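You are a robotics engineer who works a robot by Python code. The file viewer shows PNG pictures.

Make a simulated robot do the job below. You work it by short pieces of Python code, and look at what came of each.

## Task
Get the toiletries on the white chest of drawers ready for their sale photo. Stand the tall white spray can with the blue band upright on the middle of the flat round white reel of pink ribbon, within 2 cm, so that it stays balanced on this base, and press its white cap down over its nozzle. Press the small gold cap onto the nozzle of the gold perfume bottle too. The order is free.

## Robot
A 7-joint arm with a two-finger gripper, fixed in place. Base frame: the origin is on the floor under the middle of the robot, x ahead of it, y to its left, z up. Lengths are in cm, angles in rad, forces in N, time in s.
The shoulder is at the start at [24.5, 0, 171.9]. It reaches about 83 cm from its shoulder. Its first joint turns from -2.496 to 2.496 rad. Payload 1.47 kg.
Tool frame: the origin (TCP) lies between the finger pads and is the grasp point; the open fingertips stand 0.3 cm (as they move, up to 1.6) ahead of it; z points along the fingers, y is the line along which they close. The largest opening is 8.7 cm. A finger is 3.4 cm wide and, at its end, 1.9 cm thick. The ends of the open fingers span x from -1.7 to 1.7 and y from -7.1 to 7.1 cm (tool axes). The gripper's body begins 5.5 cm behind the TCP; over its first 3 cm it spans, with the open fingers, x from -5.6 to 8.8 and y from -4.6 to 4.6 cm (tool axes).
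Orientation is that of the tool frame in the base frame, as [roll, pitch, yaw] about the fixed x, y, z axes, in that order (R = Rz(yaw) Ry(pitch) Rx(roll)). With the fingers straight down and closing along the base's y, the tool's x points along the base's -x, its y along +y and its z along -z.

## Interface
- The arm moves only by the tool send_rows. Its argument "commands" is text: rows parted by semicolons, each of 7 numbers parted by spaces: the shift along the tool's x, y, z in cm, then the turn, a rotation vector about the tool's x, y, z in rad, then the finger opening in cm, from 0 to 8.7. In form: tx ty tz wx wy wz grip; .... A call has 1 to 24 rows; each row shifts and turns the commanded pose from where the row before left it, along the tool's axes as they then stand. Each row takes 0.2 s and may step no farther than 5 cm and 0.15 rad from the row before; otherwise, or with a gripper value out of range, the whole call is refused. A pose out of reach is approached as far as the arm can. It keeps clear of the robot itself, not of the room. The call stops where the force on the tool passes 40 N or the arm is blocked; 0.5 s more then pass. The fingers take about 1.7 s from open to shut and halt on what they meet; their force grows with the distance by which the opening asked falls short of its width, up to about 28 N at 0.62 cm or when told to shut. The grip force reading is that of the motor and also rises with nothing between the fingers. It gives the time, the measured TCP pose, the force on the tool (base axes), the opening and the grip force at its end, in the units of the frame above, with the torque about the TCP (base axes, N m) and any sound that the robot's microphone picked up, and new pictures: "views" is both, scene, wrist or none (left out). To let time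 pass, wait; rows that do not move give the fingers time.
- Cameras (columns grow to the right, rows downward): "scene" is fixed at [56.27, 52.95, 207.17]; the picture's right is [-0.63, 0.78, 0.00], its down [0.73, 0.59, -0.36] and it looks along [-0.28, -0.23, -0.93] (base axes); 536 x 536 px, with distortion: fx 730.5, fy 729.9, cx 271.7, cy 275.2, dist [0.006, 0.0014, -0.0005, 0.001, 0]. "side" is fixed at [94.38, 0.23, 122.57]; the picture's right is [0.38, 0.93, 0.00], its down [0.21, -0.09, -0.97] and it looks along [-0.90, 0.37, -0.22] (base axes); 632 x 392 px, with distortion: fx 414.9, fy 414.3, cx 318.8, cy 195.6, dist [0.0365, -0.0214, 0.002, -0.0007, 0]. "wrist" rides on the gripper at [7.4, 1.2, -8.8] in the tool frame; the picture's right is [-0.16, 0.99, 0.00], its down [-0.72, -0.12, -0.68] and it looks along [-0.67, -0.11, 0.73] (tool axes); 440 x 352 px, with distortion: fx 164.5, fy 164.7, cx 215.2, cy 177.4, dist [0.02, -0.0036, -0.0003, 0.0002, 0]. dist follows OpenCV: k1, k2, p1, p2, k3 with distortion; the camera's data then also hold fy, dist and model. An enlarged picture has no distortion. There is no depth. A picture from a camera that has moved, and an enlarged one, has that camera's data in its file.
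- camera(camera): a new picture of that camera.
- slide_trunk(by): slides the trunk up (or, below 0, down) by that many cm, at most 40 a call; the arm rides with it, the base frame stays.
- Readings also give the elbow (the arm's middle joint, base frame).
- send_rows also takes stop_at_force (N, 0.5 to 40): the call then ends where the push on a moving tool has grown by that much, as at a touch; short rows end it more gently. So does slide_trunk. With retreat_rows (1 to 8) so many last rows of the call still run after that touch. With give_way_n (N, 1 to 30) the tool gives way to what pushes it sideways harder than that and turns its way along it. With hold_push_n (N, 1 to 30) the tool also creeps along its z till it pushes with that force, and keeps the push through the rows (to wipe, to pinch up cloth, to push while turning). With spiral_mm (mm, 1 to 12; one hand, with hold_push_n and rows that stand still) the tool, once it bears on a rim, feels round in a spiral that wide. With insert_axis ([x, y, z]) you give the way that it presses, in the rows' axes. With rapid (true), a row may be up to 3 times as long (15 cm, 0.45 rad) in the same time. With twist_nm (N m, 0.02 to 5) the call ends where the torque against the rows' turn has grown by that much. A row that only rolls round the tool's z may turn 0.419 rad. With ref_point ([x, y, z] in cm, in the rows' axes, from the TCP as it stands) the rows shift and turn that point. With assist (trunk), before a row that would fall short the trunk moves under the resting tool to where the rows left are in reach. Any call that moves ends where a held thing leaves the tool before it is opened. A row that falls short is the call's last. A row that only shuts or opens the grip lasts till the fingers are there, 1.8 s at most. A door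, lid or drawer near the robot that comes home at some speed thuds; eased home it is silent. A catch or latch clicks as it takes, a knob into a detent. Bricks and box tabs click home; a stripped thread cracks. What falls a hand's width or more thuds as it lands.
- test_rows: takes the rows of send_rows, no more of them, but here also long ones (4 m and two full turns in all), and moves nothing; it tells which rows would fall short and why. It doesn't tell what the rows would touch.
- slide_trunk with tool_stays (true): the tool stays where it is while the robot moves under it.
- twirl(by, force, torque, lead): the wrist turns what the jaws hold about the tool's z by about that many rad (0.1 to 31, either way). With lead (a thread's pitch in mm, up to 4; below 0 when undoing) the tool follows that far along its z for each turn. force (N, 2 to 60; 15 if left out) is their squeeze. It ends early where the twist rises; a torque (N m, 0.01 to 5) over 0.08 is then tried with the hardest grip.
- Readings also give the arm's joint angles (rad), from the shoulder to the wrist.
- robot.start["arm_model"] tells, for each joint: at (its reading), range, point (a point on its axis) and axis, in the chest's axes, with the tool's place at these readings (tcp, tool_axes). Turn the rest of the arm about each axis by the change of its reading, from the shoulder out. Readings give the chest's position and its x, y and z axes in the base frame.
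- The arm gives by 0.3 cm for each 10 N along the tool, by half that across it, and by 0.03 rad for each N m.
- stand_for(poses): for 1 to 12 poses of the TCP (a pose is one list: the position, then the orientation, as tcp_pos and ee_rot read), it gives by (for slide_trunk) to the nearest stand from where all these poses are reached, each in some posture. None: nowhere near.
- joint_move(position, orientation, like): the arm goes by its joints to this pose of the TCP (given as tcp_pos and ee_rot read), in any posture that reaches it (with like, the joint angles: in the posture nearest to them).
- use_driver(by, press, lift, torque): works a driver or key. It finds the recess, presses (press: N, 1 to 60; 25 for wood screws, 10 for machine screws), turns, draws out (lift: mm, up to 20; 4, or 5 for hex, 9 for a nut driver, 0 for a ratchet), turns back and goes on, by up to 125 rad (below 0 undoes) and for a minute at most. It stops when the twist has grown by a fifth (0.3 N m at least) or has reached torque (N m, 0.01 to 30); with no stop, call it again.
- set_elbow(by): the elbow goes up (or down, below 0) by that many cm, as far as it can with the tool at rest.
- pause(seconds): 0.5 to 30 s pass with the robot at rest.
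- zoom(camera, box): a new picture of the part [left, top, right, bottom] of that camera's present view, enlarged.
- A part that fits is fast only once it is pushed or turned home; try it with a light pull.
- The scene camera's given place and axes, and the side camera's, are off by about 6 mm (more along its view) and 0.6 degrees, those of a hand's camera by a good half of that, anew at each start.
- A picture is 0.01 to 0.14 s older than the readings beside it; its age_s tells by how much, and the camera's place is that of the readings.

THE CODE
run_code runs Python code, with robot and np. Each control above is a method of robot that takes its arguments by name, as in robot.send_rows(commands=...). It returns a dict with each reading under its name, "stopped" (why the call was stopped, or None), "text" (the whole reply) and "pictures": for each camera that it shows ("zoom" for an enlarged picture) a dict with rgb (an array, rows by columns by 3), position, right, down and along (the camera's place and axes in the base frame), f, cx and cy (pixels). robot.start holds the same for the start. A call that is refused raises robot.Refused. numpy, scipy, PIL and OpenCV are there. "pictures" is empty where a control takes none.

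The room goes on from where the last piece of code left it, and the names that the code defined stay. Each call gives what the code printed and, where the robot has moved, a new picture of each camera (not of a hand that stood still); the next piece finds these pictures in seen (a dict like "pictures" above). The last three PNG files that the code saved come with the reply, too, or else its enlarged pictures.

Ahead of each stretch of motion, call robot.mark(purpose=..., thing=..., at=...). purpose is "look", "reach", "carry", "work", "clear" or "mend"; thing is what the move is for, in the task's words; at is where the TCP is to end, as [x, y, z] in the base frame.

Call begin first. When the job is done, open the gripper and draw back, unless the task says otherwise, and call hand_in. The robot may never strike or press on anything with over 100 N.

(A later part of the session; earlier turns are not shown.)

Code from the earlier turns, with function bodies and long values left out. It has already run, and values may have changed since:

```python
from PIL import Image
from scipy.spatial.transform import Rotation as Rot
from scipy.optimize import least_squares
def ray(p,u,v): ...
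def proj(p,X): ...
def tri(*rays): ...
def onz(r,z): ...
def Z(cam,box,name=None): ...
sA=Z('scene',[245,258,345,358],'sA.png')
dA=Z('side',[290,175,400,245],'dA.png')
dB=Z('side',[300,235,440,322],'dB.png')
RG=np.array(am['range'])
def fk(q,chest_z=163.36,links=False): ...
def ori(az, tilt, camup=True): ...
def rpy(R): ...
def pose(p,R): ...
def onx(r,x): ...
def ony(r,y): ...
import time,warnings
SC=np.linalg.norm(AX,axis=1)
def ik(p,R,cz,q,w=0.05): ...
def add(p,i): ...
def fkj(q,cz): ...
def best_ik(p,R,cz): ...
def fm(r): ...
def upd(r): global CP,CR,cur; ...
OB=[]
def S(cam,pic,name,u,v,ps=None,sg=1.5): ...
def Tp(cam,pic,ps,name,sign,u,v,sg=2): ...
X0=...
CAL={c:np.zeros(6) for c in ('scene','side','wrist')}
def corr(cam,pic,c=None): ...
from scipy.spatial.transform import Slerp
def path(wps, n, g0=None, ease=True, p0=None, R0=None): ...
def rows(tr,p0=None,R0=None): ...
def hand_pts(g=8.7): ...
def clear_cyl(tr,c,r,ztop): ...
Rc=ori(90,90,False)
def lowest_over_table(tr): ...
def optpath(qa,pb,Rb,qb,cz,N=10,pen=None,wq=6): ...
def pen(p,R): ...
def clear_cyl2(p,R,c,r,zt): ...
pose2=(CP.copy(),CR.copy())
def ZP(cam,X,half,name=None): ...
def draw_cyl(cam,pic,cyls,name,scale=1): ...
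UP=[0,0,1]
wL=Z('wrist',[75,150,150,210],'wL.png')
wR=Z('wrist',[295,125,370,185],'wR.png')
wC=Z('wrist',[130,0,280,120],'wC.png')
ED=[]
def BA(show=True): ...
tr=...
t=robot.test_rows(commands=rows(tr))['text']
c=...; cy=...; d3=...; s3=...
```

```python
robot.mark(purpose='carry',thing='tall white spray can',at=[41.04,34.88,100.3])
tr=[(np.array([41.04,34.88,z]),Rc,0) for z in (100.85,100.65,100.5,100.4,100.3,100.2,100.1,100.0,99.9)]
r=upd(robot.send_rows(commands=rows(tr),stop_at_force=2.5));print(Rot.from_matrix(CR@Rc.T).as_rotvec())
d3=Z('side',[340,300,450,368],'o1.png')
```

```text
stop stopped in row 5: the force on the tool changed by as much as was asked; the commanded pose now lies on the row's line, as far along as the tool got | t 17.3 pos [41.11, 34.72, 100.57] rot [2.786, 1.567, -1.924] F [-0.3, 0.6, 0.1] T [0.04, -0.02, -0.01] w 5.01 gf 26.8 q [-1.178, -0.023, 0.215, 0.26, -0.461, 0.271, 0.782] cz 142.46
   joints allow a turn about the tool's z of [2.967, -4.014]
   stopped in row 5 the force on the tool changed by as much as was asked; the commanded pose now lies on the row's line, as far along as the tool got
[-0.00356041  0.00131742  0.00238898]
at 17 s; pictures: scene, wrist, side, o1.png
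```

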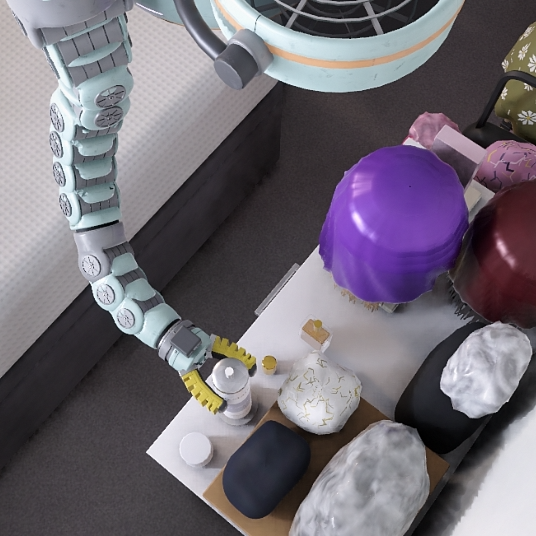

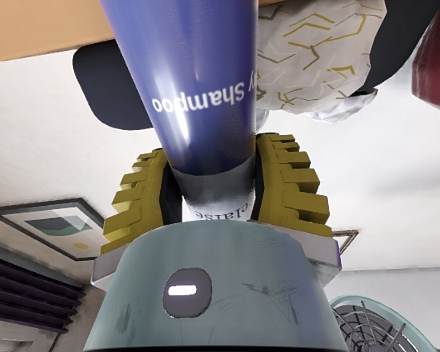

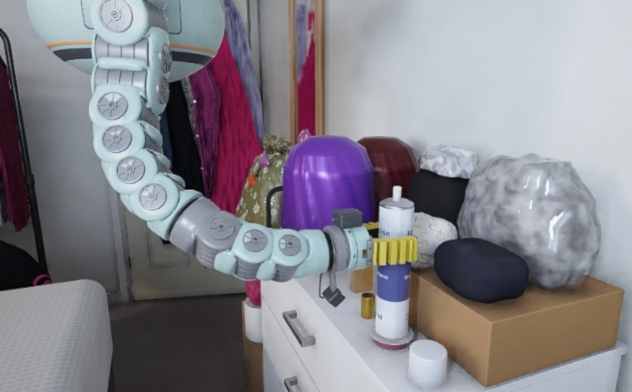

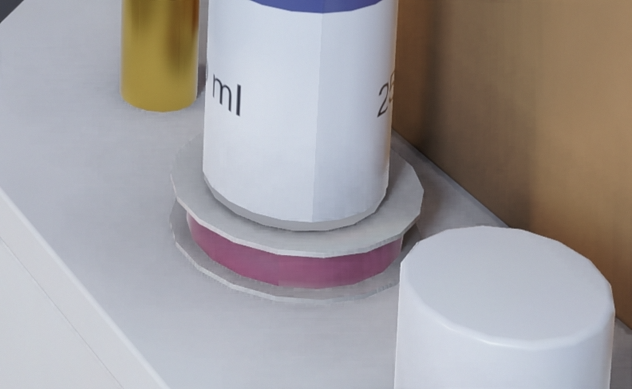

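```python
def hand_pts(g=8.7):
    pts=[];yo=5.15+(g-5)*0.63
    for s in (-1,1):
        for x in (-1.7,0,1.7):
            for y,z in [(g/2,1.6),(g/2,0),(g/2+1.9,1.6),(yo,0.3),(yo,-1.5),((yo+5)/2,-3.5),(4.6,-5.5),(g/2,-2)]:pts.append([x,s*y,z])
    for z in (-5.5,-8.5,-12,-16):
        for a in np.arange(0,6.28,0.4):pts.append([4.0*np.cos(a),4.2*np.sin(a),z])
    for z in (-5.5,-10.5):
        for y in (-2,2):pts.append([-5.6,y,z])
        for y in (-0.8,3.2):pts.append([9.7,y,z-1])
    return np.array(pts)
cz=cur['chest position'][2]
for az,tilt in ((90,40),(100,35),(100,40),(105,35)):
    print(az,tilt,[fm(best_ik(p,ori(az,tilt,False),cz)) for p in ([51.06,34.47,86.2],[51.06,34.47,85.2],[50,34,114],[41.1,34.8,114],[41.1,34.8,109.5])])
Rw=ori(100,35,False);pw=np.array([51.06,34.47,86.2])
p0=CP.copy()
Rm=Slerp([0,1],Rot.from_matrix([Rc,Rw]))
tr0=[(p0,CR,g) for g in (5.4,6.9)]
tr1=path([([p0[0],31.0,p0[2]],Rc,6.9),([42.5,28.0,100],Rm(0.08).as_matrix(),6.9),([50.5,28,96],Rm(0.6).as_matrix(),6.3),(pw-5*Rw[:,2],Rw,6.3),(pw,Rw,6.3)],22)
print([clear_cyl([t],[41.1,34.75],2.63,109) for t in tr1],clear_cyl(tr1,X0['reel'],3.55,84.6))
print(robot.test_rows(commands=rows(tr0+tr1))['text'])
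```

```text
90 40 [' 1.15', ' 1.15', ' 0.43', ' 0.20', ' 0.30']
100 35 ['x 0.3', 'x 0.9', ' 0.30', ' 0.35', ' 0.41']
100 40 ['x 0.6', 'x 1.2', ' 0.38', ' 0.33', ' 0.43']
105 35 ['x 0.8', 'x 1.4', ' 0.26', ' 0.34', ' 0.41']
[np.float64(0.86), np.float64(0.82), np.float64(1.28), np.float64(2.14), np.float64(2.87), np.float64(2.58), np.float64(2.34), np.float64(2.43), np.float64(2.41), np.float64(2.76), np.float64(3.27), np.float64(3.73), np.float64(3.94), np.float64(3.87), np.float64(3.62), np.float64(3.31), np.float64(2.85), np.float64(2.41), np.float64(1.98), np.float64(1.55), np.float64(1.28), np.float64(1.19)] 1.38
would fall short: row 24 (row 24: the arm can't take that pose from this posture; short by 0.6 cm and 0.0 rad; the last pose is in reach with the trunk moved by -5.0 cm; with assist the robot looks for a place from which the rows are in reach)
at 17 s; pictures: scene, wrist, side
```

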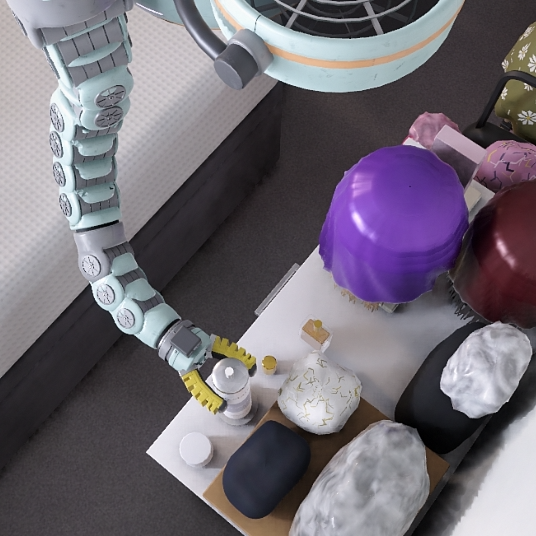

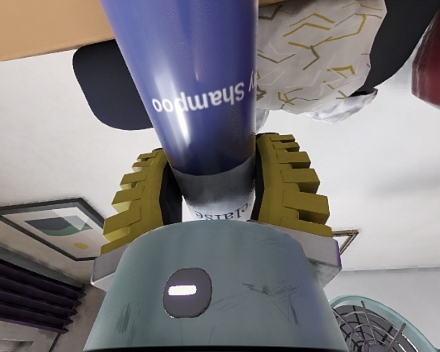

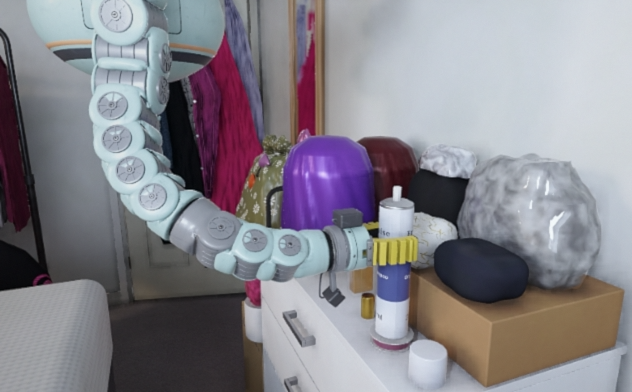

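```python
Rw=ori(88,37,False)
Rm=Slerp([0,1],Rot.from_matrix([Rc,Rw]))
tr1=path([([p0[0],31.0,p0[2]],Rc,6.9),([42.5,28.0,100],Rm(0.08).as_matrix(),6.9),([50.5,28,96],Rm(0.6).as_matrix(),6.3),(pw-5*Rw[:,2]+[0.1,0,0],Rw,6.3),(pw,Rw,6.3)],22)
cl=[float(clear_cyl([t],[41.1,34.75],2.63,109)) for t in tr1];print(cl,clear_cyl(tr1,X0['reel'],3.55,84.6))
t=robot.test_rows(commands=rows(tr0+tr1))['text'];print(t)
if 'every row' in t and min(cl)>0.7:
    robot.mark(purpose='clear',thing='tall white spray can',at=[42.5,28,100])
    r=upd(robot.send_rows(commands='0 0 0 0 0 0 6.9',views='none'))
    if r['width']>6.4:
        robot.mark(purpose='reach',thing='white cap',at=pw.tolist())
        r=upd(robot.send_rows(commands=rows(tr1)));print(Rot.from_matrix(CR@Rw.T).as_rotvec())
        pose4=(CP.copy(),CR.copy())
        s4=Z('scene',[140,345,290,495],'o1.png');d4=Z('side',[340,290,500,392],'o2.png')
```

```text
[0.86, 0.82, 1.23, 2.02, 2.78, 2.54, 2.22, 2.15, 2.08, 2.46, 3.03, 3.48, 3.6, 3.44, 3.05, 2.51, 2.03, 1.67, 1.46, 1.43, 1.38, 1.37] 0.75
every row is in reach
stop None | t 18.0 pos [41.11, 34.71, 100.56] rot [2.823, 1.565, -1.89] F [0.3, 0.3, 1.0] T [0.02, 0.01, 0.02] w 6.97 gf 2.9 q [-1.178, -0.023, 0.215, 0.26, -0.461, 0.271, 0.782] cz 142.46
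   mean force [-0.09, 0.07, 0.23]
   joints allow a turn about the tool's z of [2.967, -4.014]
stop None | t 23.5 pos [51.03, 34.45, 86.07] rot [3.138, 0.645, -1.608] F [1.1, -0.2, 0.2] T [-0.01, -0.01, 0.0] w 6.38 gf 3.1 q [-2.48, -0.066, 0.553, -0.026, -0.621, 0.267, 1.906] cz 136.75
   joints allow a turn about the tool's z of [0.0, -0.175]
[-0.00066786  0.00289601 -0.00013608]
at 23 s; pictures: scene, wrist, side, o1.png, o2.png
```

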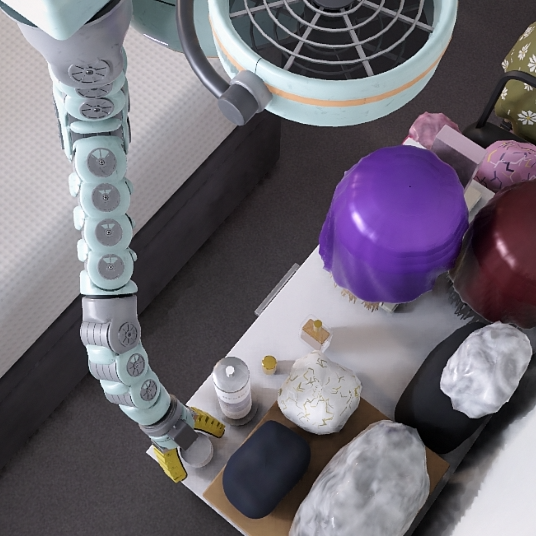

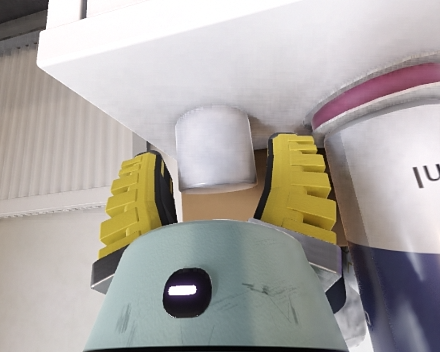

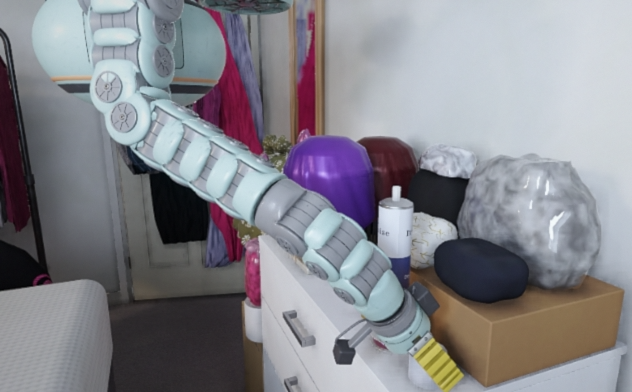

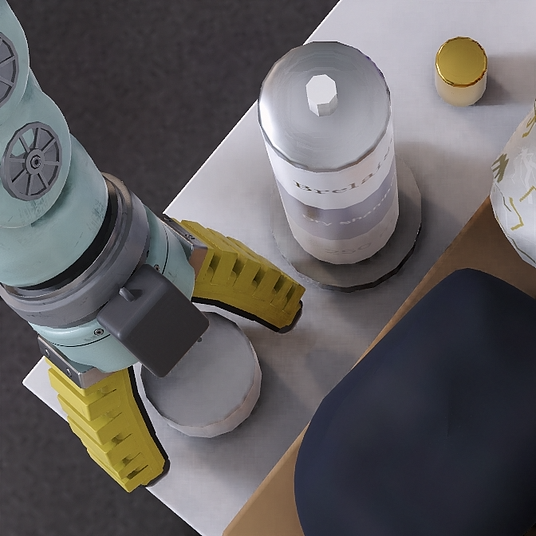

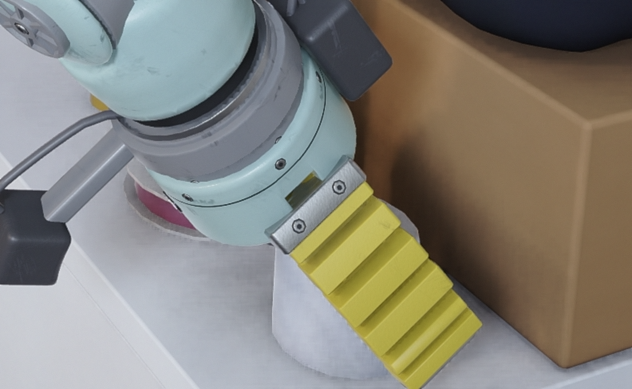

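```python
w4=Z('wrist',[140,90,290,210],'w4.png')
robot.mark(purpose='reach',thing='white cap',at=pw.tolist())
r=upd(robot.send_rows(commands='0 0 0 0 0 0 5.3; 0 0 0 0 0 0 0',views='none'))
pose5=(CP.copy(),CR.copy())
w5=Z('wrist',[140,90,290,210]);s5=Z('scene',[150,400,245,495]);d5=Z('side',[380,325,490,392])
c=X0['wcap'];cy=[([c[0],c[1],z],2.6,UP) for z in (83.0,87.3)]
draw_cyl('wrist',w4,cy,'o1.png',2);draw_cyl('wrist',w5,cy,'o2.png',2);draw_cyl('scene',s5,cy,'t1.png');draw_cyl('side',d5,cy,'t2.png')
def cat(names,out):
    ims=[Image.open(n) for n in names];W=sum(i.width for i in ims);H=max(i.height for i in ims);o=Image.new('RGB',(W,H));x=0
    for i in ims:o.paste(i,(x,0));x+=i.width
    o.save(out)
import os
cat(['t1.png','t2.png'],'o3.png');os.remove('t1.png');os.remove('t2.png')
```

```text
stop None | t 25.1 pos [51.05, 34.47, 86.11] rot [3.14, 0.645, -1.608] F [0.1, 0.0, -0.7] T [0.01, 0.0, 0.03] w 4.83 gf 27.5 q [-2.478, -0.066, 0.553, -0.028, -0.625, 0.267, 1.906] cz 136.75
   mean force [0.07, -0.14, -0.09]
   joints allow a turn about the tool's z of [0.0, -0.175]
at 25 s; pictures: scene, wrist, side, o1.png, o2.png, o3.png
```

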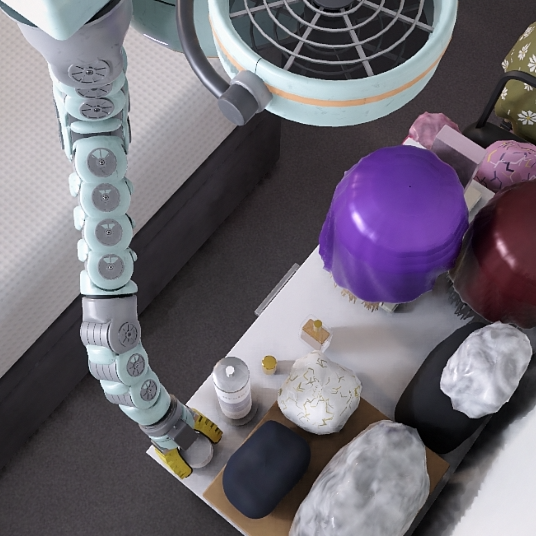

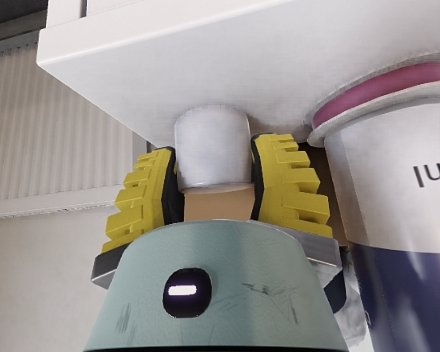

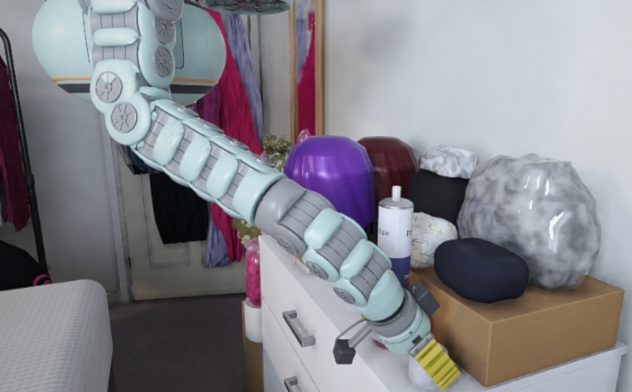

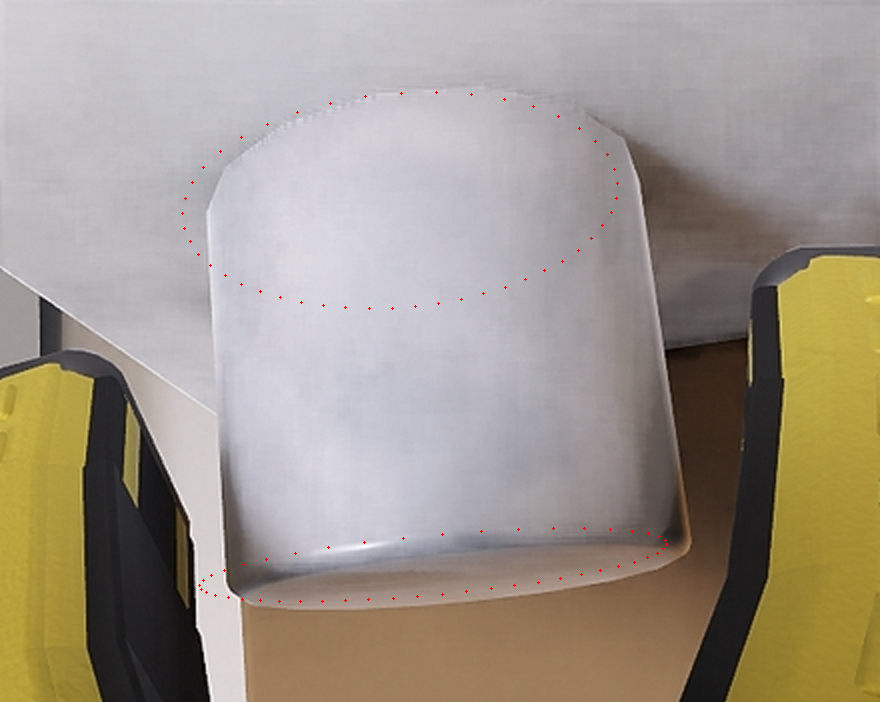

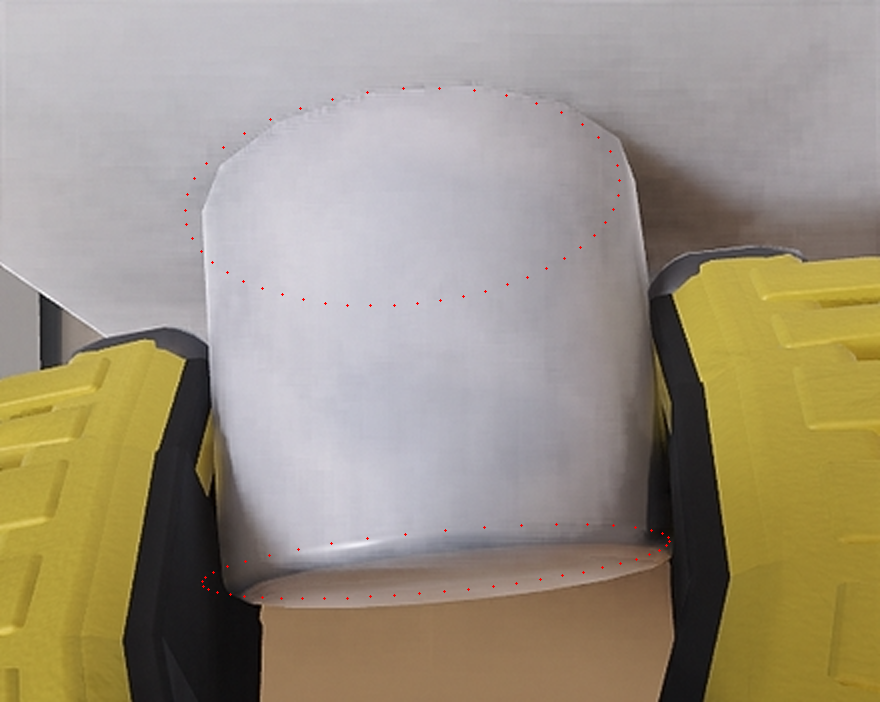

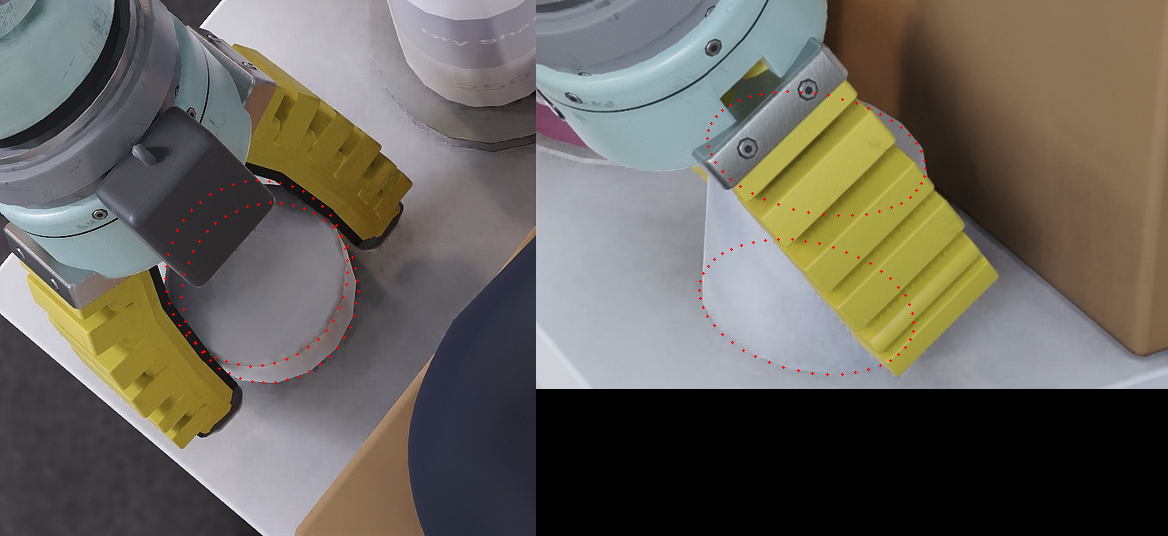

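```python
s6=Z('scene',[190,340,280,430],'s6.png');d6=Z('side',[345,170,451,236],'d6.png')
Rw2=ori(100,37,False);Rw1=ori(93,37,False)
tr=path([([51.1,34.3,92],Rw,0),([51,34.0,106],Rw1,0),([48.5,34.2,113.5],Rw2,0),([43,34.7,114.3],Rw2,0),([41.1,34.8,113.3],Rw2,0)],20)
print(clear_cyl(tr,[41.1,34.75],2.63,107))
print(robot.test_rows(commands=rows(tr)+'; 0 0 2 0 0 0 0')['text'])
```

```text
3.06
would fall short: row 18, 19 (row 18: joint 3, 7 at its end (1 is at the shoulder); short by 0.4 cm and 0.0 rad; another posture of the arm reaches the last pose; with assist the robot looks for a place from which the rows are in reach)
at 25 s; pictures: scene, wrist, side, s6.png, d6.png
```

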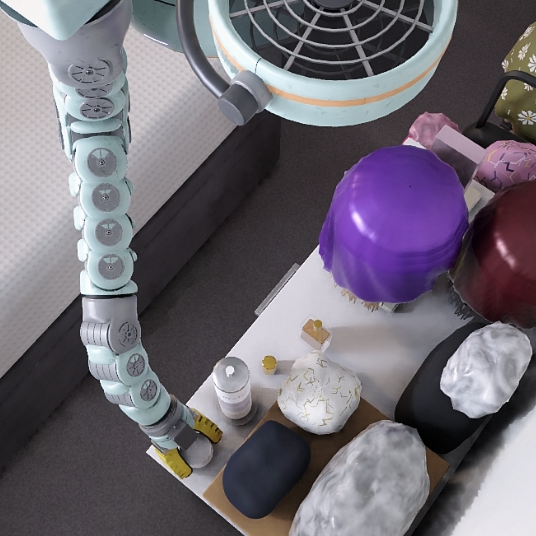

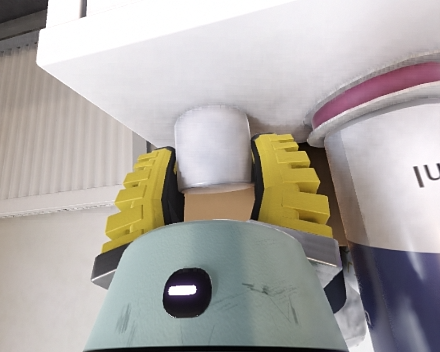

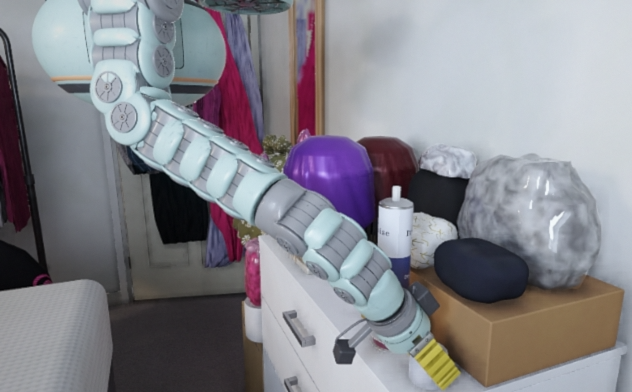

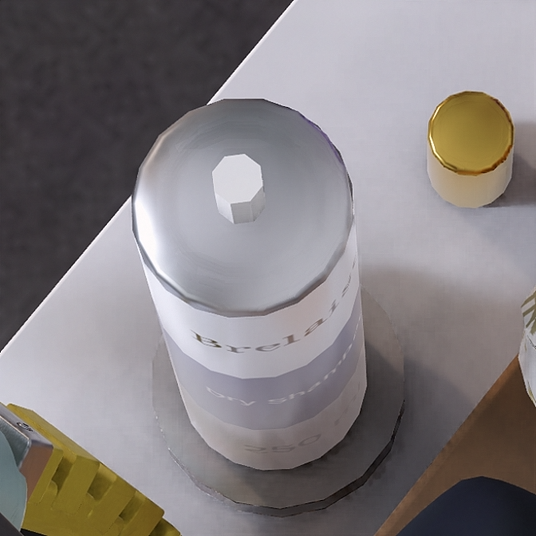

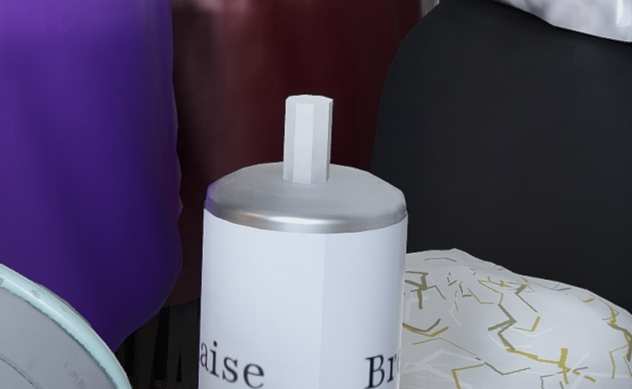

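```python
noz,e=tri(ray(corr('scene',s6),237.5,178.5),ray(corr('side',d6),309,99));print('nozzle',noz,e)
Rg=ori(60,40,False)
for L in (8,12,16,20):
    dz=np.array([0,0,L])
    W=[(np.array(p)-dz,R,0) for p,R in [([51,34.2,max(108,86.1+L+2)],Rw1),([48.5,34.2,113.5],Rw2),([43,34.7,114.3],Rw2),([41.1,34.8,113.3],Rw2),([41.1,34.8,109],Rw2),([42,29,115],Rw2)]]
    print(L,robot.test_rows(commands=rows(W))['text'])
    W2=W[:3]+[(np.array([40,33.5,117])-dz,Rw2,0)]
    print('  margin',robot.test_rows(commands=rows(W2))['text'])
    for D in (0,L-6):
        d2_=np.array([0,0,L-D])
        W3=W+[(np.array(p)-d2_,R,0) for p,R in [([38,26,112-D],Rw1),([31,29,100],Rg),([32.5,35,86],Rg),([32,34,95],Rg),([23.9,38.2,98],Rg),([23.9,38.2,94],Rg)]]
        print('  D',D,robot.test_rows(commands=rows(W3))['text'])
```

```text
nozzle [ 41.03  34.72 109.08] [0.03, 0.03]
8 every row is in reach
  margin every row is in reach
  D 0 would fall short: row 7, 8, 9, 10, 11, 12 (row 7: joint 4, 7 at its end (1 is at the shoulder); short by 3.4 cm and 0.07 rad; another posture of the arm reaches the last pose; with assist the robot looks for a place from which the rows are in reach)
  D 2 would fall short: row 7, 8, 9, 10, 11, 12 (row 7: joint 4, 7 at its end (1 is at the shoulder); short by 3.4 cm and 0.07 rad; another posture of the arm reaches the last pose; with assist the robot looks for a place from which the rows are in reach)
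12 every row is in reach
  margin every row is in reach
  D 0 would fall short: row 7, 8, 9, 10, 11, 12 (row 7: joint 4, 7 at its end (1 is at the shoulder); short by 0.8 cm and 0.017 rad; another posture of the arm reaches the last pose; with assist the robot looks for a place from which the rows are in reach)
  D 6 would fall short: row 7, 8, 9, 10, 11, 12 (row 7: joint 4, 7 at its end (1 is at the shoulder); short by 0.8 cm and 0.017 rad; another posture of the arm reaches the last pose; with assist the robot looks for a place from which the rows are in reach)
16 every row is in reach
  margin every row is in reach
  D 0 would fall short: row 8, 9, 10, 11, 12 (row 8: joint 5, 7 at its end (1 is at the shoulder); short by 7.6 cm and 0.314 rad; another posture of the arm reaches the last pose; with assist the robot looks for a place from which the rows are in reach)
  D 10 would fall short: row 8, 9, 10, 11, 12 (row 8: joint 4, 5, 7 at its end (1 is at the shoulder); short by 4.2 cm and 0.314 rad; another posture of the arm reaches the last pose; with assist the robot looks for a place from which the rows are in reach)
20 would fall short: row 2, 3, 4, 5, 6 (row 2: joint 1, 3 at its end (1 is at the shoulder); short by 3.9 cm and 0.07 rad; another posture of the arm reaches the last pose; with assist the robot looks for a place from which the rows are in reach)
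  margin would fall short: row 2, 3, 4 (row 2: joint 1, 3 at its end (1 is at the shoulder); short by 3.9 cm and 0.07 rad; another posture of the arm reaches the last pose; with assist the robot looks for a place from which the rows are in reach)
  D 0 would fall short: row 2, 3, 4, 5, 6, 7, 8, 9, 10, 11, 12 (row 2: joint 1, 3 at its end (1 is at the shoulder); short by 3.9 cm and 0.07 rad; the last pose is in reach with the trunk moved by -5.0 cm; with assist the robot looks for a place from which the rows are in reach)
  D 14 would fall short: row 2, 3, 4, 5, 6, 7, 8, 9, 10, 11, 12 (row 2: joint 1, 3 at its end (1 is at the shoulder); short by 3.9 cm and 0.07 rad; another posture of the arm reaches the last pose; with assist the robot looks for a place from which the rows are in reach)
at 25 s; pictures: scene, wrist, side
```

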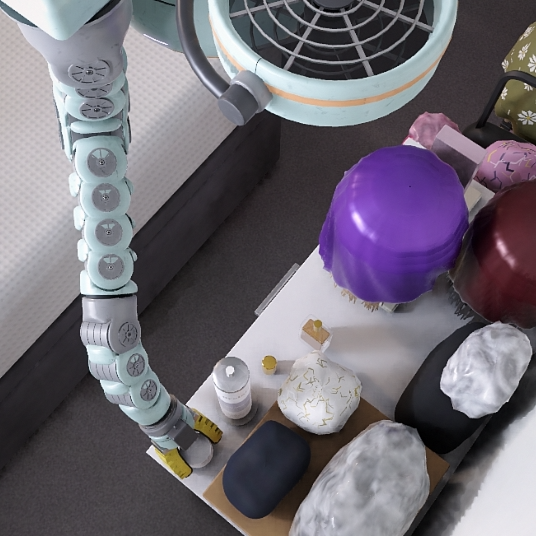

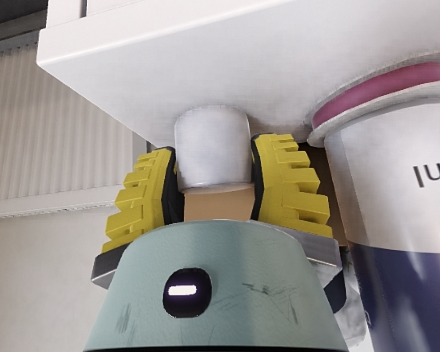

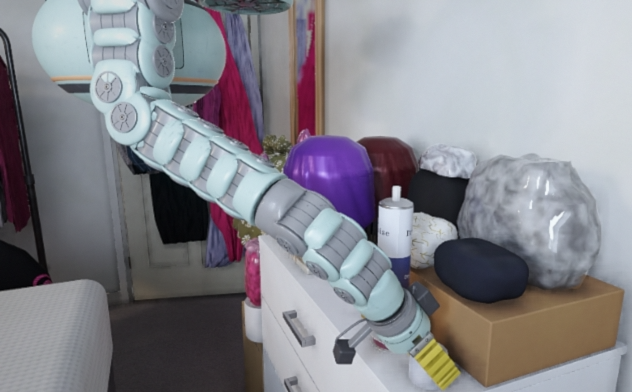

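```python
qa=np.array(cur['joint angles']);cz=cur['chest position'][2]
J=fkj(qa,cz)[2]
np.set_printoptions(suppress=True,linewidth=160)
print((np.linalg.pinv(J)).round(3))
def tail(L):
    dz=np.array([0,0,L])
    return [(np.array(p)-dz,R,0) for p,R in [([51,34.2,108],Rw1),([48.5,34.2,113.5],Rw2),([43,34.7,114.3],Rw2),([41.1,34.8,113.3],Rw2),([41.1,34.8,109],Rw2),([42,30,113],Rw2),([36,27,105],Rw1),([31,29,97],Rg),([32.5,35,89],Rg)]]
for L in (0,6):
  for dx,dy,dz_,az,tilt in [(0,-3,5,88,37),(0,-6,8,88,37),(0,0,6,75,37),(2,-3,8,70,37),(0,0,6,105,37),(0,-2,6,88,50),(0,0,6,88,28),(3,-5,8,60,45),(2,0,8,88,37)]:
    W=[(CP+[dx,dy,dz_],ori(az,tilt,False),0)]+tail(L)
    print(L,(dx,dy,dz_,az,tilt),robot.test_rows(commands=rows(W))['text'][:110])
```

```text
[[-0.272 -0.274  0.211  0.106 -0.223 -0.149]
 [-0.095 -0.074  0.071  0.008 -0.074 -0.069]
 [-0.041 -0.035  0.046 -0.001 -0.032 -0.024]
 [-0.015 -0.02   0.005  0.027 -0.017  0.007]
 [ 0.336  0.27  -0.261  0.012  0.288  0.219]
 [-0.011 -0.012  0.023 -0.017  0.008 -0.006]
 [ 0.056  0.071 -0.037 -0.059  0.054  0.015]]
0 (0, -3, 5, 88, 37) would fall short: row 5, 6, 7, 8, 9, 10 (row 5: joint 3, 7 at its end (1 is at the shoulder); short by 2.3 cm 
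0 (0, -6, 8, 88, 37) would fall short: row 5, 6, 7, 8, 9, 10 (row 5: joint 3, 7 at its end (1 is at the shoulder); short by 2.3 cm 
0 (0, 0, 6, 75, 37) would fall short: row 5, 7, 8, 9, 10 (row 5: joint 6, 7 at its end (1 is at the shoulder); short by 1.1 cm and
0 (2, -3, 8, 70, 37) would fall short: row 1, 5, 7, 8, 9, 10 (row 1: joint 3, 7 at its end (1 is at the shoulder); short by 0.8 cm 
0 (0, 0, 6, 105, 37) would fall short: row 1, 2, 3, 4, 5, 6, 7, 8, 9, 10 (row 1: joint 1, 3 at its end (1 is at the shoulder); shor
0 (0, -2, 6, 88, 50) would fall short: row 5, 7, 8, 9, 10 (row 5: joint 6, 7 at its end (1 is at the shoulder); short by 1.1 cm and
0 (0, 0, 6, 88, 28) would fall short: row 1, 2, 3, 4, 5, 6, 7, 8, 9, 10 (row 1: joint 1, 3 at its end (1 is at the shoulder); shor
0 (3, -5, 8, 60, 45) would fall short: row 1, 5, 7, 8, 9, 10 (row 1: joint 3, 7 at its end (1 is at the shoulder); short by 3.7 cm 
0 (2, 0, 8, 88, 37) would fall short: row 5, 7, 8, 9, 10 (row 5: joint 3, 7 at its end (1 is at the shoulder); short by 2.3 cm and
6 (0, -3, 5, 88, 37) would fall short: row 8, 9, 10 (row 8: joint 4, 7 at its end (1 is at the shoulder); short by 3.2 cm and 0.035
6 (0, -6, 8, 88, 37) would fall short: row 8, 9, 10 (row 8: joint 4, 7 at its end (1 is at the shoulder); short by 3.2 cm and 0.035
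6 (0, 0, 6, 75, 37) would fall short: row 8, 9, 10 (row 8: joint 4, 7 at its end (1 is at the shoulder); short by 3.2 cm and 0.035
6 (2, -3, 8, 70, 37) would fall short: row 1, 8, 9, 10 (row 1: joint 3, 7 at its end (1 is at the shoulder); short by 0.8 cm and 0.
6 (0, 0, 6, 105, 37) would fall short: row 1, 2, 3, 4, 5, 6, 7, 8, 9, 10 (row 1: joint 1, 3 at its end (1 is at the shoulder); shor
6 (0, -2, 6, 88, 50) would fall short: row 8, 9, 10 (row 8: joint 4, 7 at its end (1 is at the shoulder); short by 3.2 cm and 0.035
6 (0, 0, 6, 88, 28) would fall short: row 1, 2, 3, 4, 5, 6, 7, 8, 9, 10 (row 1: joint 1, 3 at its end (1 is at the shoulder); shor
6 (3, -5, 8, 60, 45) would fall short: row 1, 8, 9, 10 (row 1: joint 3, 7 at its end (1 is at the shoulder); short by 3.7 cm and 0.
6 (2, 0, 8, 88, 37) would fall short: row 8, 9, 10 (row 8: joint 4, 7 at its end (1 is at the shoulder); short by 3.3 cm and 0.035
at 25 s; pictures: scene, wrist, side
```

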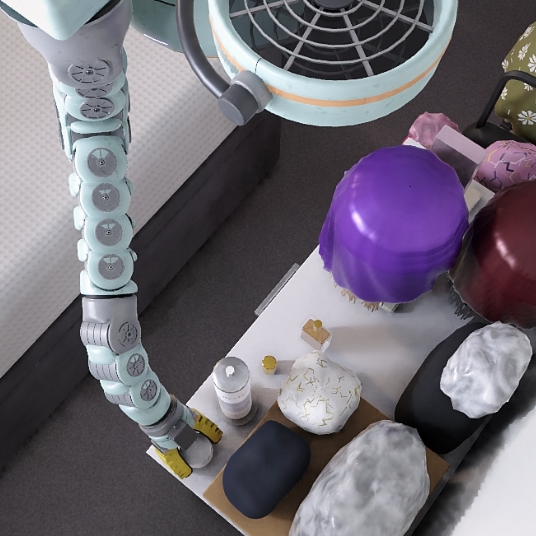

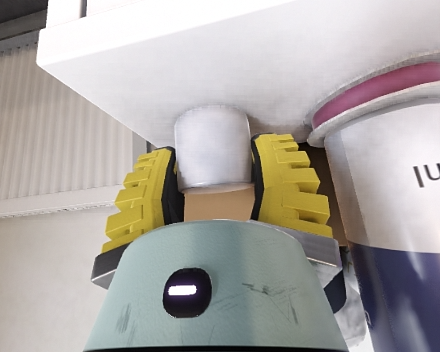

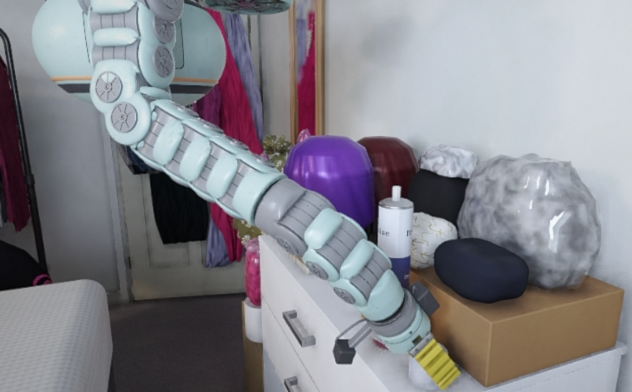

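```python
def ikn(p,R,cz,qref,w=0.05,fix=None):
    p=np.array(p,float);ww=w*SC.copy()
    if fix is not None: ww[fix]=20
    def f(q):
        pp,RR,J,pts=fkj(q,cz)
        return np.r_[pp-p,20*Rot.from_matrix(RR@R.T).as_rotvec(),ww*(q-qref)]
    s=least_squares(f,np.clip(qref,RG[:,0]+1e-3,RG[:,1]-1e-3),bounds=(RG[:,0],RG[:,1]))
    return s.x,np.linalg.norm(s.fun[:6])
print(cur['elbow'])
q=qa.copy()
for j1 in np.arange(-2.45,-0.5,0.25):
    q[0]=j1;q,e=ikn(CP,CR,cz,q,fix=0);print(q.round(2),round(e,2),fkj(q,cz)[3][9].round(1))
L=7
for goal in ([51.5,33.5,100],[51,33.5,108],[50,34,113]):
  for j1 in (-1.8,-1.4,-1.0):
    qb,e=ikn(goal,Rw1,cz+L,np.array([j1,0.1,0.2,0.35,-1,-0.2,1.0]),fix=0)
    T=[(*fkj(qa+(qb-qa)*s,cz+L)[:2],4.8) for s in np.linspace(0,1,11)]
    print(goal,qb.round(2),round(e,2),clear_cyl(T,noz,2.63,109),[t[0].round(0).tolist() for t in T[2:-1:2]])
```

```text
[40.14, 12.0, 110.64]
[-2.45 -0.07  0.56 -0.02 -0.64  0.26  1.92] 0.02 [ 40.5  11.9 110.8]
[-2.2   0.03  0.57 -0.02 -0.95  0.28  1.81] 0.15 [ 39.4  12.9 110.9]
[-1.95  0.06  0.55  0.05 -1.19  0.27  1.91] 0.0 [ 40.3  12.  110.6]
[-1.7   0.08  0.5   0.12 -1.46  0.27  2.04] 0.0 [ 40.9  10.9 110. ]
[-1.45  0.1   0.42  0.18 -1.74  0.28  2.14] 0.0 [ 41.   10.2 109. ]
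[-1.2   0.11  0.31  0.23 -2.02  0.31  2.2 ] 0.0 [ 40.7   9.9 107.8]
[-0.95  0.13  0.18  0.26 -2.29  0.34  2.19] 0.0 [ 40.   10.1 106.8]
[-0.7   0.13  0.03  0.27 -2.55  0.36  2.13] 0.0 [ 39.   11.  106.3]
[51.5, 33.5, 100] [-1.77  0.04  0.63  0.13  1.9  -0.33 -1.08] 1.4 2.47 [[57.0, 39.0, 101.0], [65.0, 36.0, 104.0], [67.0, 31.0, 101.0], [62.0, 30.0, 97.0]]
[51.5, 33.5, 100] [-1.4   0.06  0.55  0.26  1.54 -0.34 -0.84] 0.0 2.47 [[56.0, 39.0, 99.0], [62.0, 36.0, 102.0], [64.0, 32.0, 100.0], [60.0, 31.0, 97.0]]
[51.5, 33.5, 100] [-1.    0.11  0.33  0.34  1.08 -0.41 -0.81] 0.0 2.47 [[55.0, 36.0, 95.0], [59.0, 33.0, 95.0], [60.0, 29.0, 93.0], [56.0, 30.0, 93.0]]
[51, 33.5, 108] [-1.65  0.2   0.63  0.12  1.45 -0.46 -1.07] 5.49 2.47 [[58.0, 40.0, 101.0], [65.0, 36.0, 104.0], [67.0, 31.0, 101.0], [61.0, 32.0, 99.0]]
[51, 33.5, 108] [-1.34  0.1   0.63  0.3   1.57 -0.42 -0.67] 1.87 2.47 [[56.0, 40.0, 101.0], [63.0, 38.0, 105.0], [65.0, 34.0, 104.0], [60.0, 34.0, 103.0]]
[51, 33.5, 108] [-1.    0.11  0.48  0.41  1.31 -0.46 -0.54] 0.0 2.24 [[55.0, 38.0, 98.0], [60.0, 37.0, 101.0], [62.0, 34.0, 100.0], [58.0, 34.0, 102.0]]
[50, 34, 113] [-1.61  0.29  0.63  0.14  1.16 -0.55 -0.96] 6.99 2.47 [[57.0, 41.0, 101.0], [64.0, 38.0, 105.0], [65.0, 34.0, 103.0], [60.0, 35.0, 104.0]]
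[50, 34, 113] [-1.3   0.16  0.63  0.33  1.51 -0.49 -0.55] 3.08 2.47 [[56.0, 41.0, 101.0], [62.0, 39.0, 106.0], [64.0, 37.0, 106.0], [59.0, 37.0, 107.0]]
[50, 34, 113] [-1.    0.13  0.56  0.44  1.46 -0.48 -0.38] 0.0 2.47 [[55.0, 40.0, 100.0], [60.0, 39.0, 105.0], [62.0, 37.0, 106.0], [58.0, 37.0, 108.0]]
at 25 s; pictures: none, as the robot has not moved
```

```python
t0=time.time();good=[]
def tail(L):
    dz=np.array([0,0,L])
    return [(np.array(p)-dz,R,0) for p,R in [([48.5,34.2,113.5],Rw1),([43,34.7,114.3],Rw2),([41.1,34.8,109],Rw2),([42,30,113],Rw2),([38,27,103],Rw1),([31,29,95],Rg),([32.5,35,87],Rg)]]
L=6
for dzv in (3,7):
  for az in (50,60,70,80,90):
    out=[]
    for tilt in (45,55,65,75,85):
        W=[(CP+[1,-0.5,dzv],ori(az,tilt,False),0),(np.array([52,34,106-L]),ori(az,37,False),0)]+tail(L)
        t=robot.test_rows(commands=rows(W))['text']
        out.append('OK' if 'every' in t else t.split('row')[1].split('(')[0].replace(' ','')+':'+t.split(':')[2][7:11])
    print(dzv,az,out)
print(time.time()-t0)
```

```text
3 50 ['1,2,3,8,9:7 at', '1,2,3,8,9:5, 7', '2,3,4,5,6,7,8,9:5 at', 'OK', 'OK']
3 60 ['2,8,9:5, 7', '2,8,9:5, 7', 'OK', 'OK', 'OK']
3 70 ['8,9:5, 7', '2:3 at', '2:3 at', '2:3 at', '2:3 at']
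3 80 ['8,9:5, 7', '2,8,9:3 at', '2,8,9:3 at', '2,8,9:3 at', '8,9:5, 7']
3 90 ['8,9:5, 7', '8,9:5, 7', '8,9:5, 7', '8,9:5, 7', '1,8,9:m ca']
7 50 ['1,2,3,8,9:7 at', '1,2,3,8,9:7 at', '1,2,3,4,5,6,7,8,9:7 at', '2,3,4,5,8,9:5 at', 'OK']
7 60 ['1,2,8,9:3, 7', '2,8,9:5, 7', '2,8,9:5, 7', 'OK', 'OK']
7 70 ['1,8,9:7 at', '8,9:5, 7', '2:3 at', '2:3 at', '2:3 at']
7 80 ['8,9:5, 7', '2,8,9:3 at', '8,9:5, 7', '8,9:5, 7', '8,9:5, 7']
7 90 ['8,9:5, 7', '8,9:5, 7', '8,9:5, 7', '8,9:5, 7', '8,9:5, 7']
19.33543634414673
at 25 s; pictures: scene, wrist, side
```

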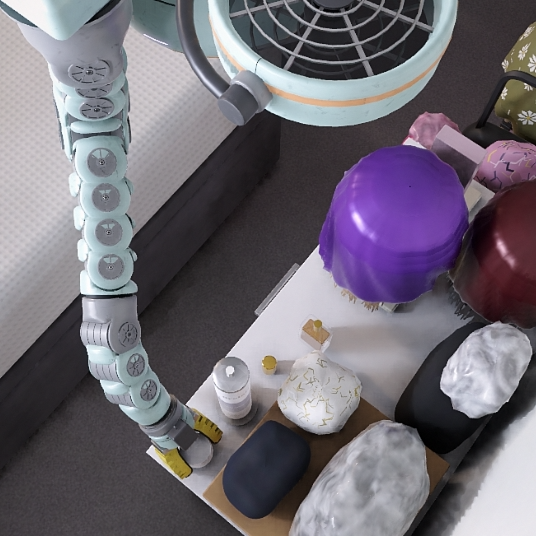

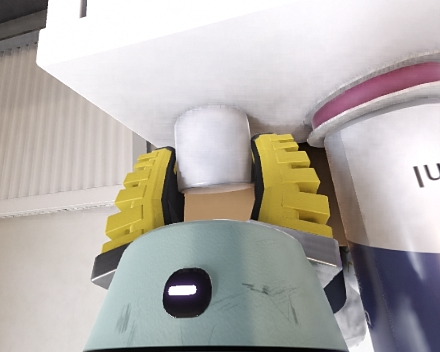

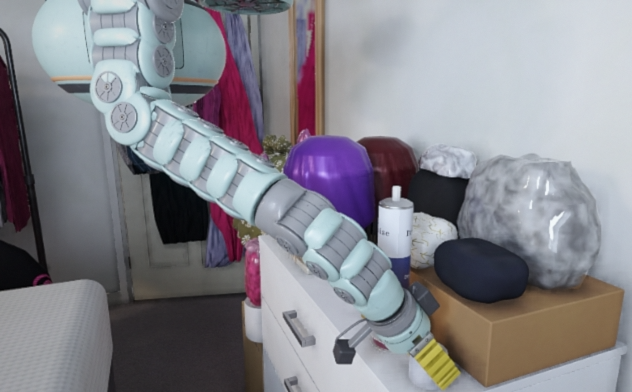

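```python
Rg=ori(65,45,False)
for L in (8,11,14):
  dz=np.array([0,0,L])
  for via,azv,tv in [([31,25,93],100,50),([30,26,91],90,55),([33,25,95],90,65),([30,27,92],80,60)]:
    W=[(np.array(p)-dz,R,0) for p,R in [([51,34.2,108],Rw1),([48.5,34.2,113.5],Rw2),([43,34.7,114.3],Rw2),([41.1,34.8,109],Rw2),([42,29,112],Rw2),([39,25,103],ori(105,45,False)),(via,ori(azv,tv,False)),([30.7,31,90],Rg),([32.5,35,86],Rg),([31,34,96],Rg),([23.9,38.2,98],Rg),([23.9,38.2,94],Rg),([22,33,100],Rg)]]
    print(L,via,azv,tv,robot.test_rows(commands=rows(W))['text'][:150])
```

```text
8 [31, 25, 93] 100 50 would fall short: row 8, 9, 10, 11, 12, 13 (row 8: joint 5 at its end (1 is at the shoulder); short by 2.0 cm and 0.192 rad; another posture of the ar
8 [30, 26, 91] 90 55 would fall short: row 8, 9, 10, 11, 12, 13 (row 8: the arm would meet the robot's body; short by 1.0 cm and 0.087 rad; another posture of the arm reac
8 [33, 25, 95] 90 65 every row is in reach
8 [30, 27, 92] 80 60 would fall short: row 8, 10, 11, 12, 13 (row 8: the arm would meet the robot's body; short by 0.8 cm and 0.07 rad; another posture of the arm reaches 
11 [31, 25, 93] 100 50 would fall short: row 10, 11, 12, 13 (row 10: joint 5 at its end (1 is at the shoulder); short by 5.2 cm and 0.0 rad; another posture of the arm reach
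11 [30, 26, 91] 90 55 every row is in reach
11 [33, 25, 95] 90 65 would fall short: row 10, 11, 12, 13 (row 10: joint 5 at its end (1 is at the shoulder); short by 5.3 cm and 0.0 rad; another posture of the arm reach
11 [30, 27, 92] 80 60 would fall short: row 10, 11, 12, 13 (row 10: joint 5 at its end (1 is at the shoulder); short by 5.3 cm and 0.0 rad; another posture of the arm reach
14 [31, 25, 93] 100 50 would fall short: row 9, 10, 11, 13 (row 9: the arm is stretched; short by 0.9 cm and 0.0 rad; another posture of the arm reaches the last pose; with 
14 [30, 26, 91] 90 55 would fall short: row 9 (row 9: the arm is stretched; short by 0.8 cm and 0.0 rad; another posture of the arm reaches the last pose; with assist the r
14 [33, 25, 95] 90 65 would fall short: row 9 (row 9: the arm is stretched; short by 0.8 cm and 0.0 rad; another posture of the arm reaches the last pose; with assist the r
14 [30, 27, 92] 80 60 would fall short: row 9, 10, 11, 13 (row 9: the arm is stretched; short by 0.9 cm and 0.0 rad; another posture of the arm reaches the last pose; with
at 25 s; pictures: scene, wrist, side
```

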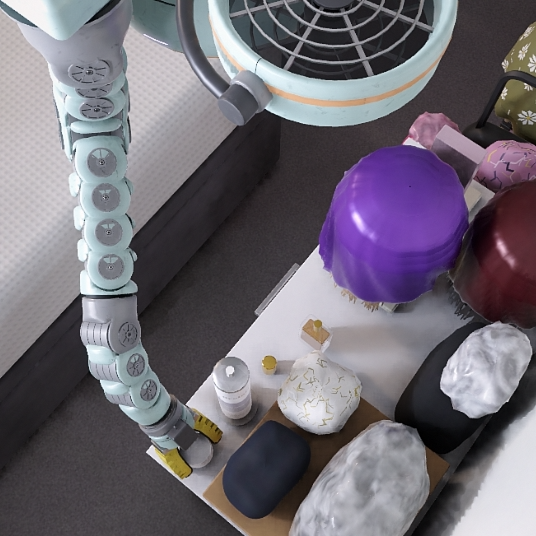

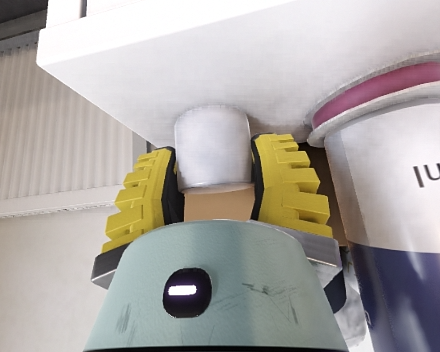

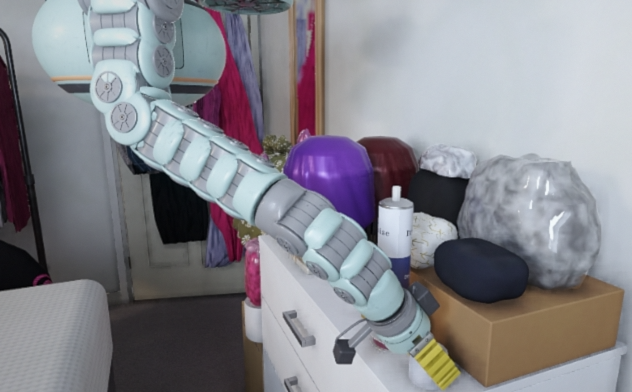

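```python
Rw2=ori(103,37,False)
robot.mark(purpose='carry',thing='white cap',at=[41.03,34.72,112.7])
r=upd(robot.slide_trunk(by=11))
tr=path([([51,34.2,107],Rw1,0),([48.3,34.3,113.3],Rw2,0),([43,34.65,113.9],Rw2,0),([41.03,34.72,112.7],Rw2,0)],15)
t=robot.test_rows(commands=rows(tr+[(np.array([41.03,34.72,108.5]),Rw2,0)]))['text'];print(t,clear_cyl(tr,noz,2.63,107.2))
if 'every row' in t and r['width']>4.5:
    r=upd(robot.send_rows(commands=rows(tr)));print(Rot.from_matrix(CR@Rw2.T).as_rotvec())
    pose6=(CP.copy(),CR.copy())
    w7=Z('wrist',[100,30,325,210]);s7=Z('scene',[180,320,270,410]);d7=Z('side',[340,145,460,220])
    capB=pose5[1].T@(np.array([51.06,34.47,83.0])-pose5[0]);capA=pose5[1].T@UP
    def capcy():return [(CP+CR@capB,2.6,CR@capA),(CP+CR@(capB+4.3*capA),2.6,CR@capA),(noz,0.6,UP),(noz-[0,0,2.8],2.63,UP)]
    draw_cyl('wrist',w7,capcy(),'o1.png',2);draw_cyl('scene',s7,capcy(),'o2.png',2);draw_cyl('side',d7,capcy(),'o3.png',2)
```

```text
stop None | t 27.0 pos [51.05, 34.58, 96.99] rot [3.138, 0.645, -1.609] F [-0.6, 0.2, 0.6] T [-0.02, -0.02, 0.0] w 4.83 gf 27.9 q [-2.48, -0.072, 0.552, -0.023, -0.618, 0.264, 1.918] cz 147.71
every row is in reach 3.1
stop None | t 30.7 pos [40.9, 34.7, 112.73] rot [-3.136, 0.647, -1.343] F [-0.2, -0.4, 0.6] T [-0.01, -0.03, 0.02] w 4.83 gf 27.3 q [-1.04, 0.066, 0.503, 0.503, -1.801, 0.457, 2.812] cz 147.74
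   joints allow a turn about the tool's z of [0.175, -5.76]
[ 0.00220281 -0.00407273 -0.00246496]
at 31 s; pictures: scene, wrist, side, o1.png, o2.png, o3.png
```

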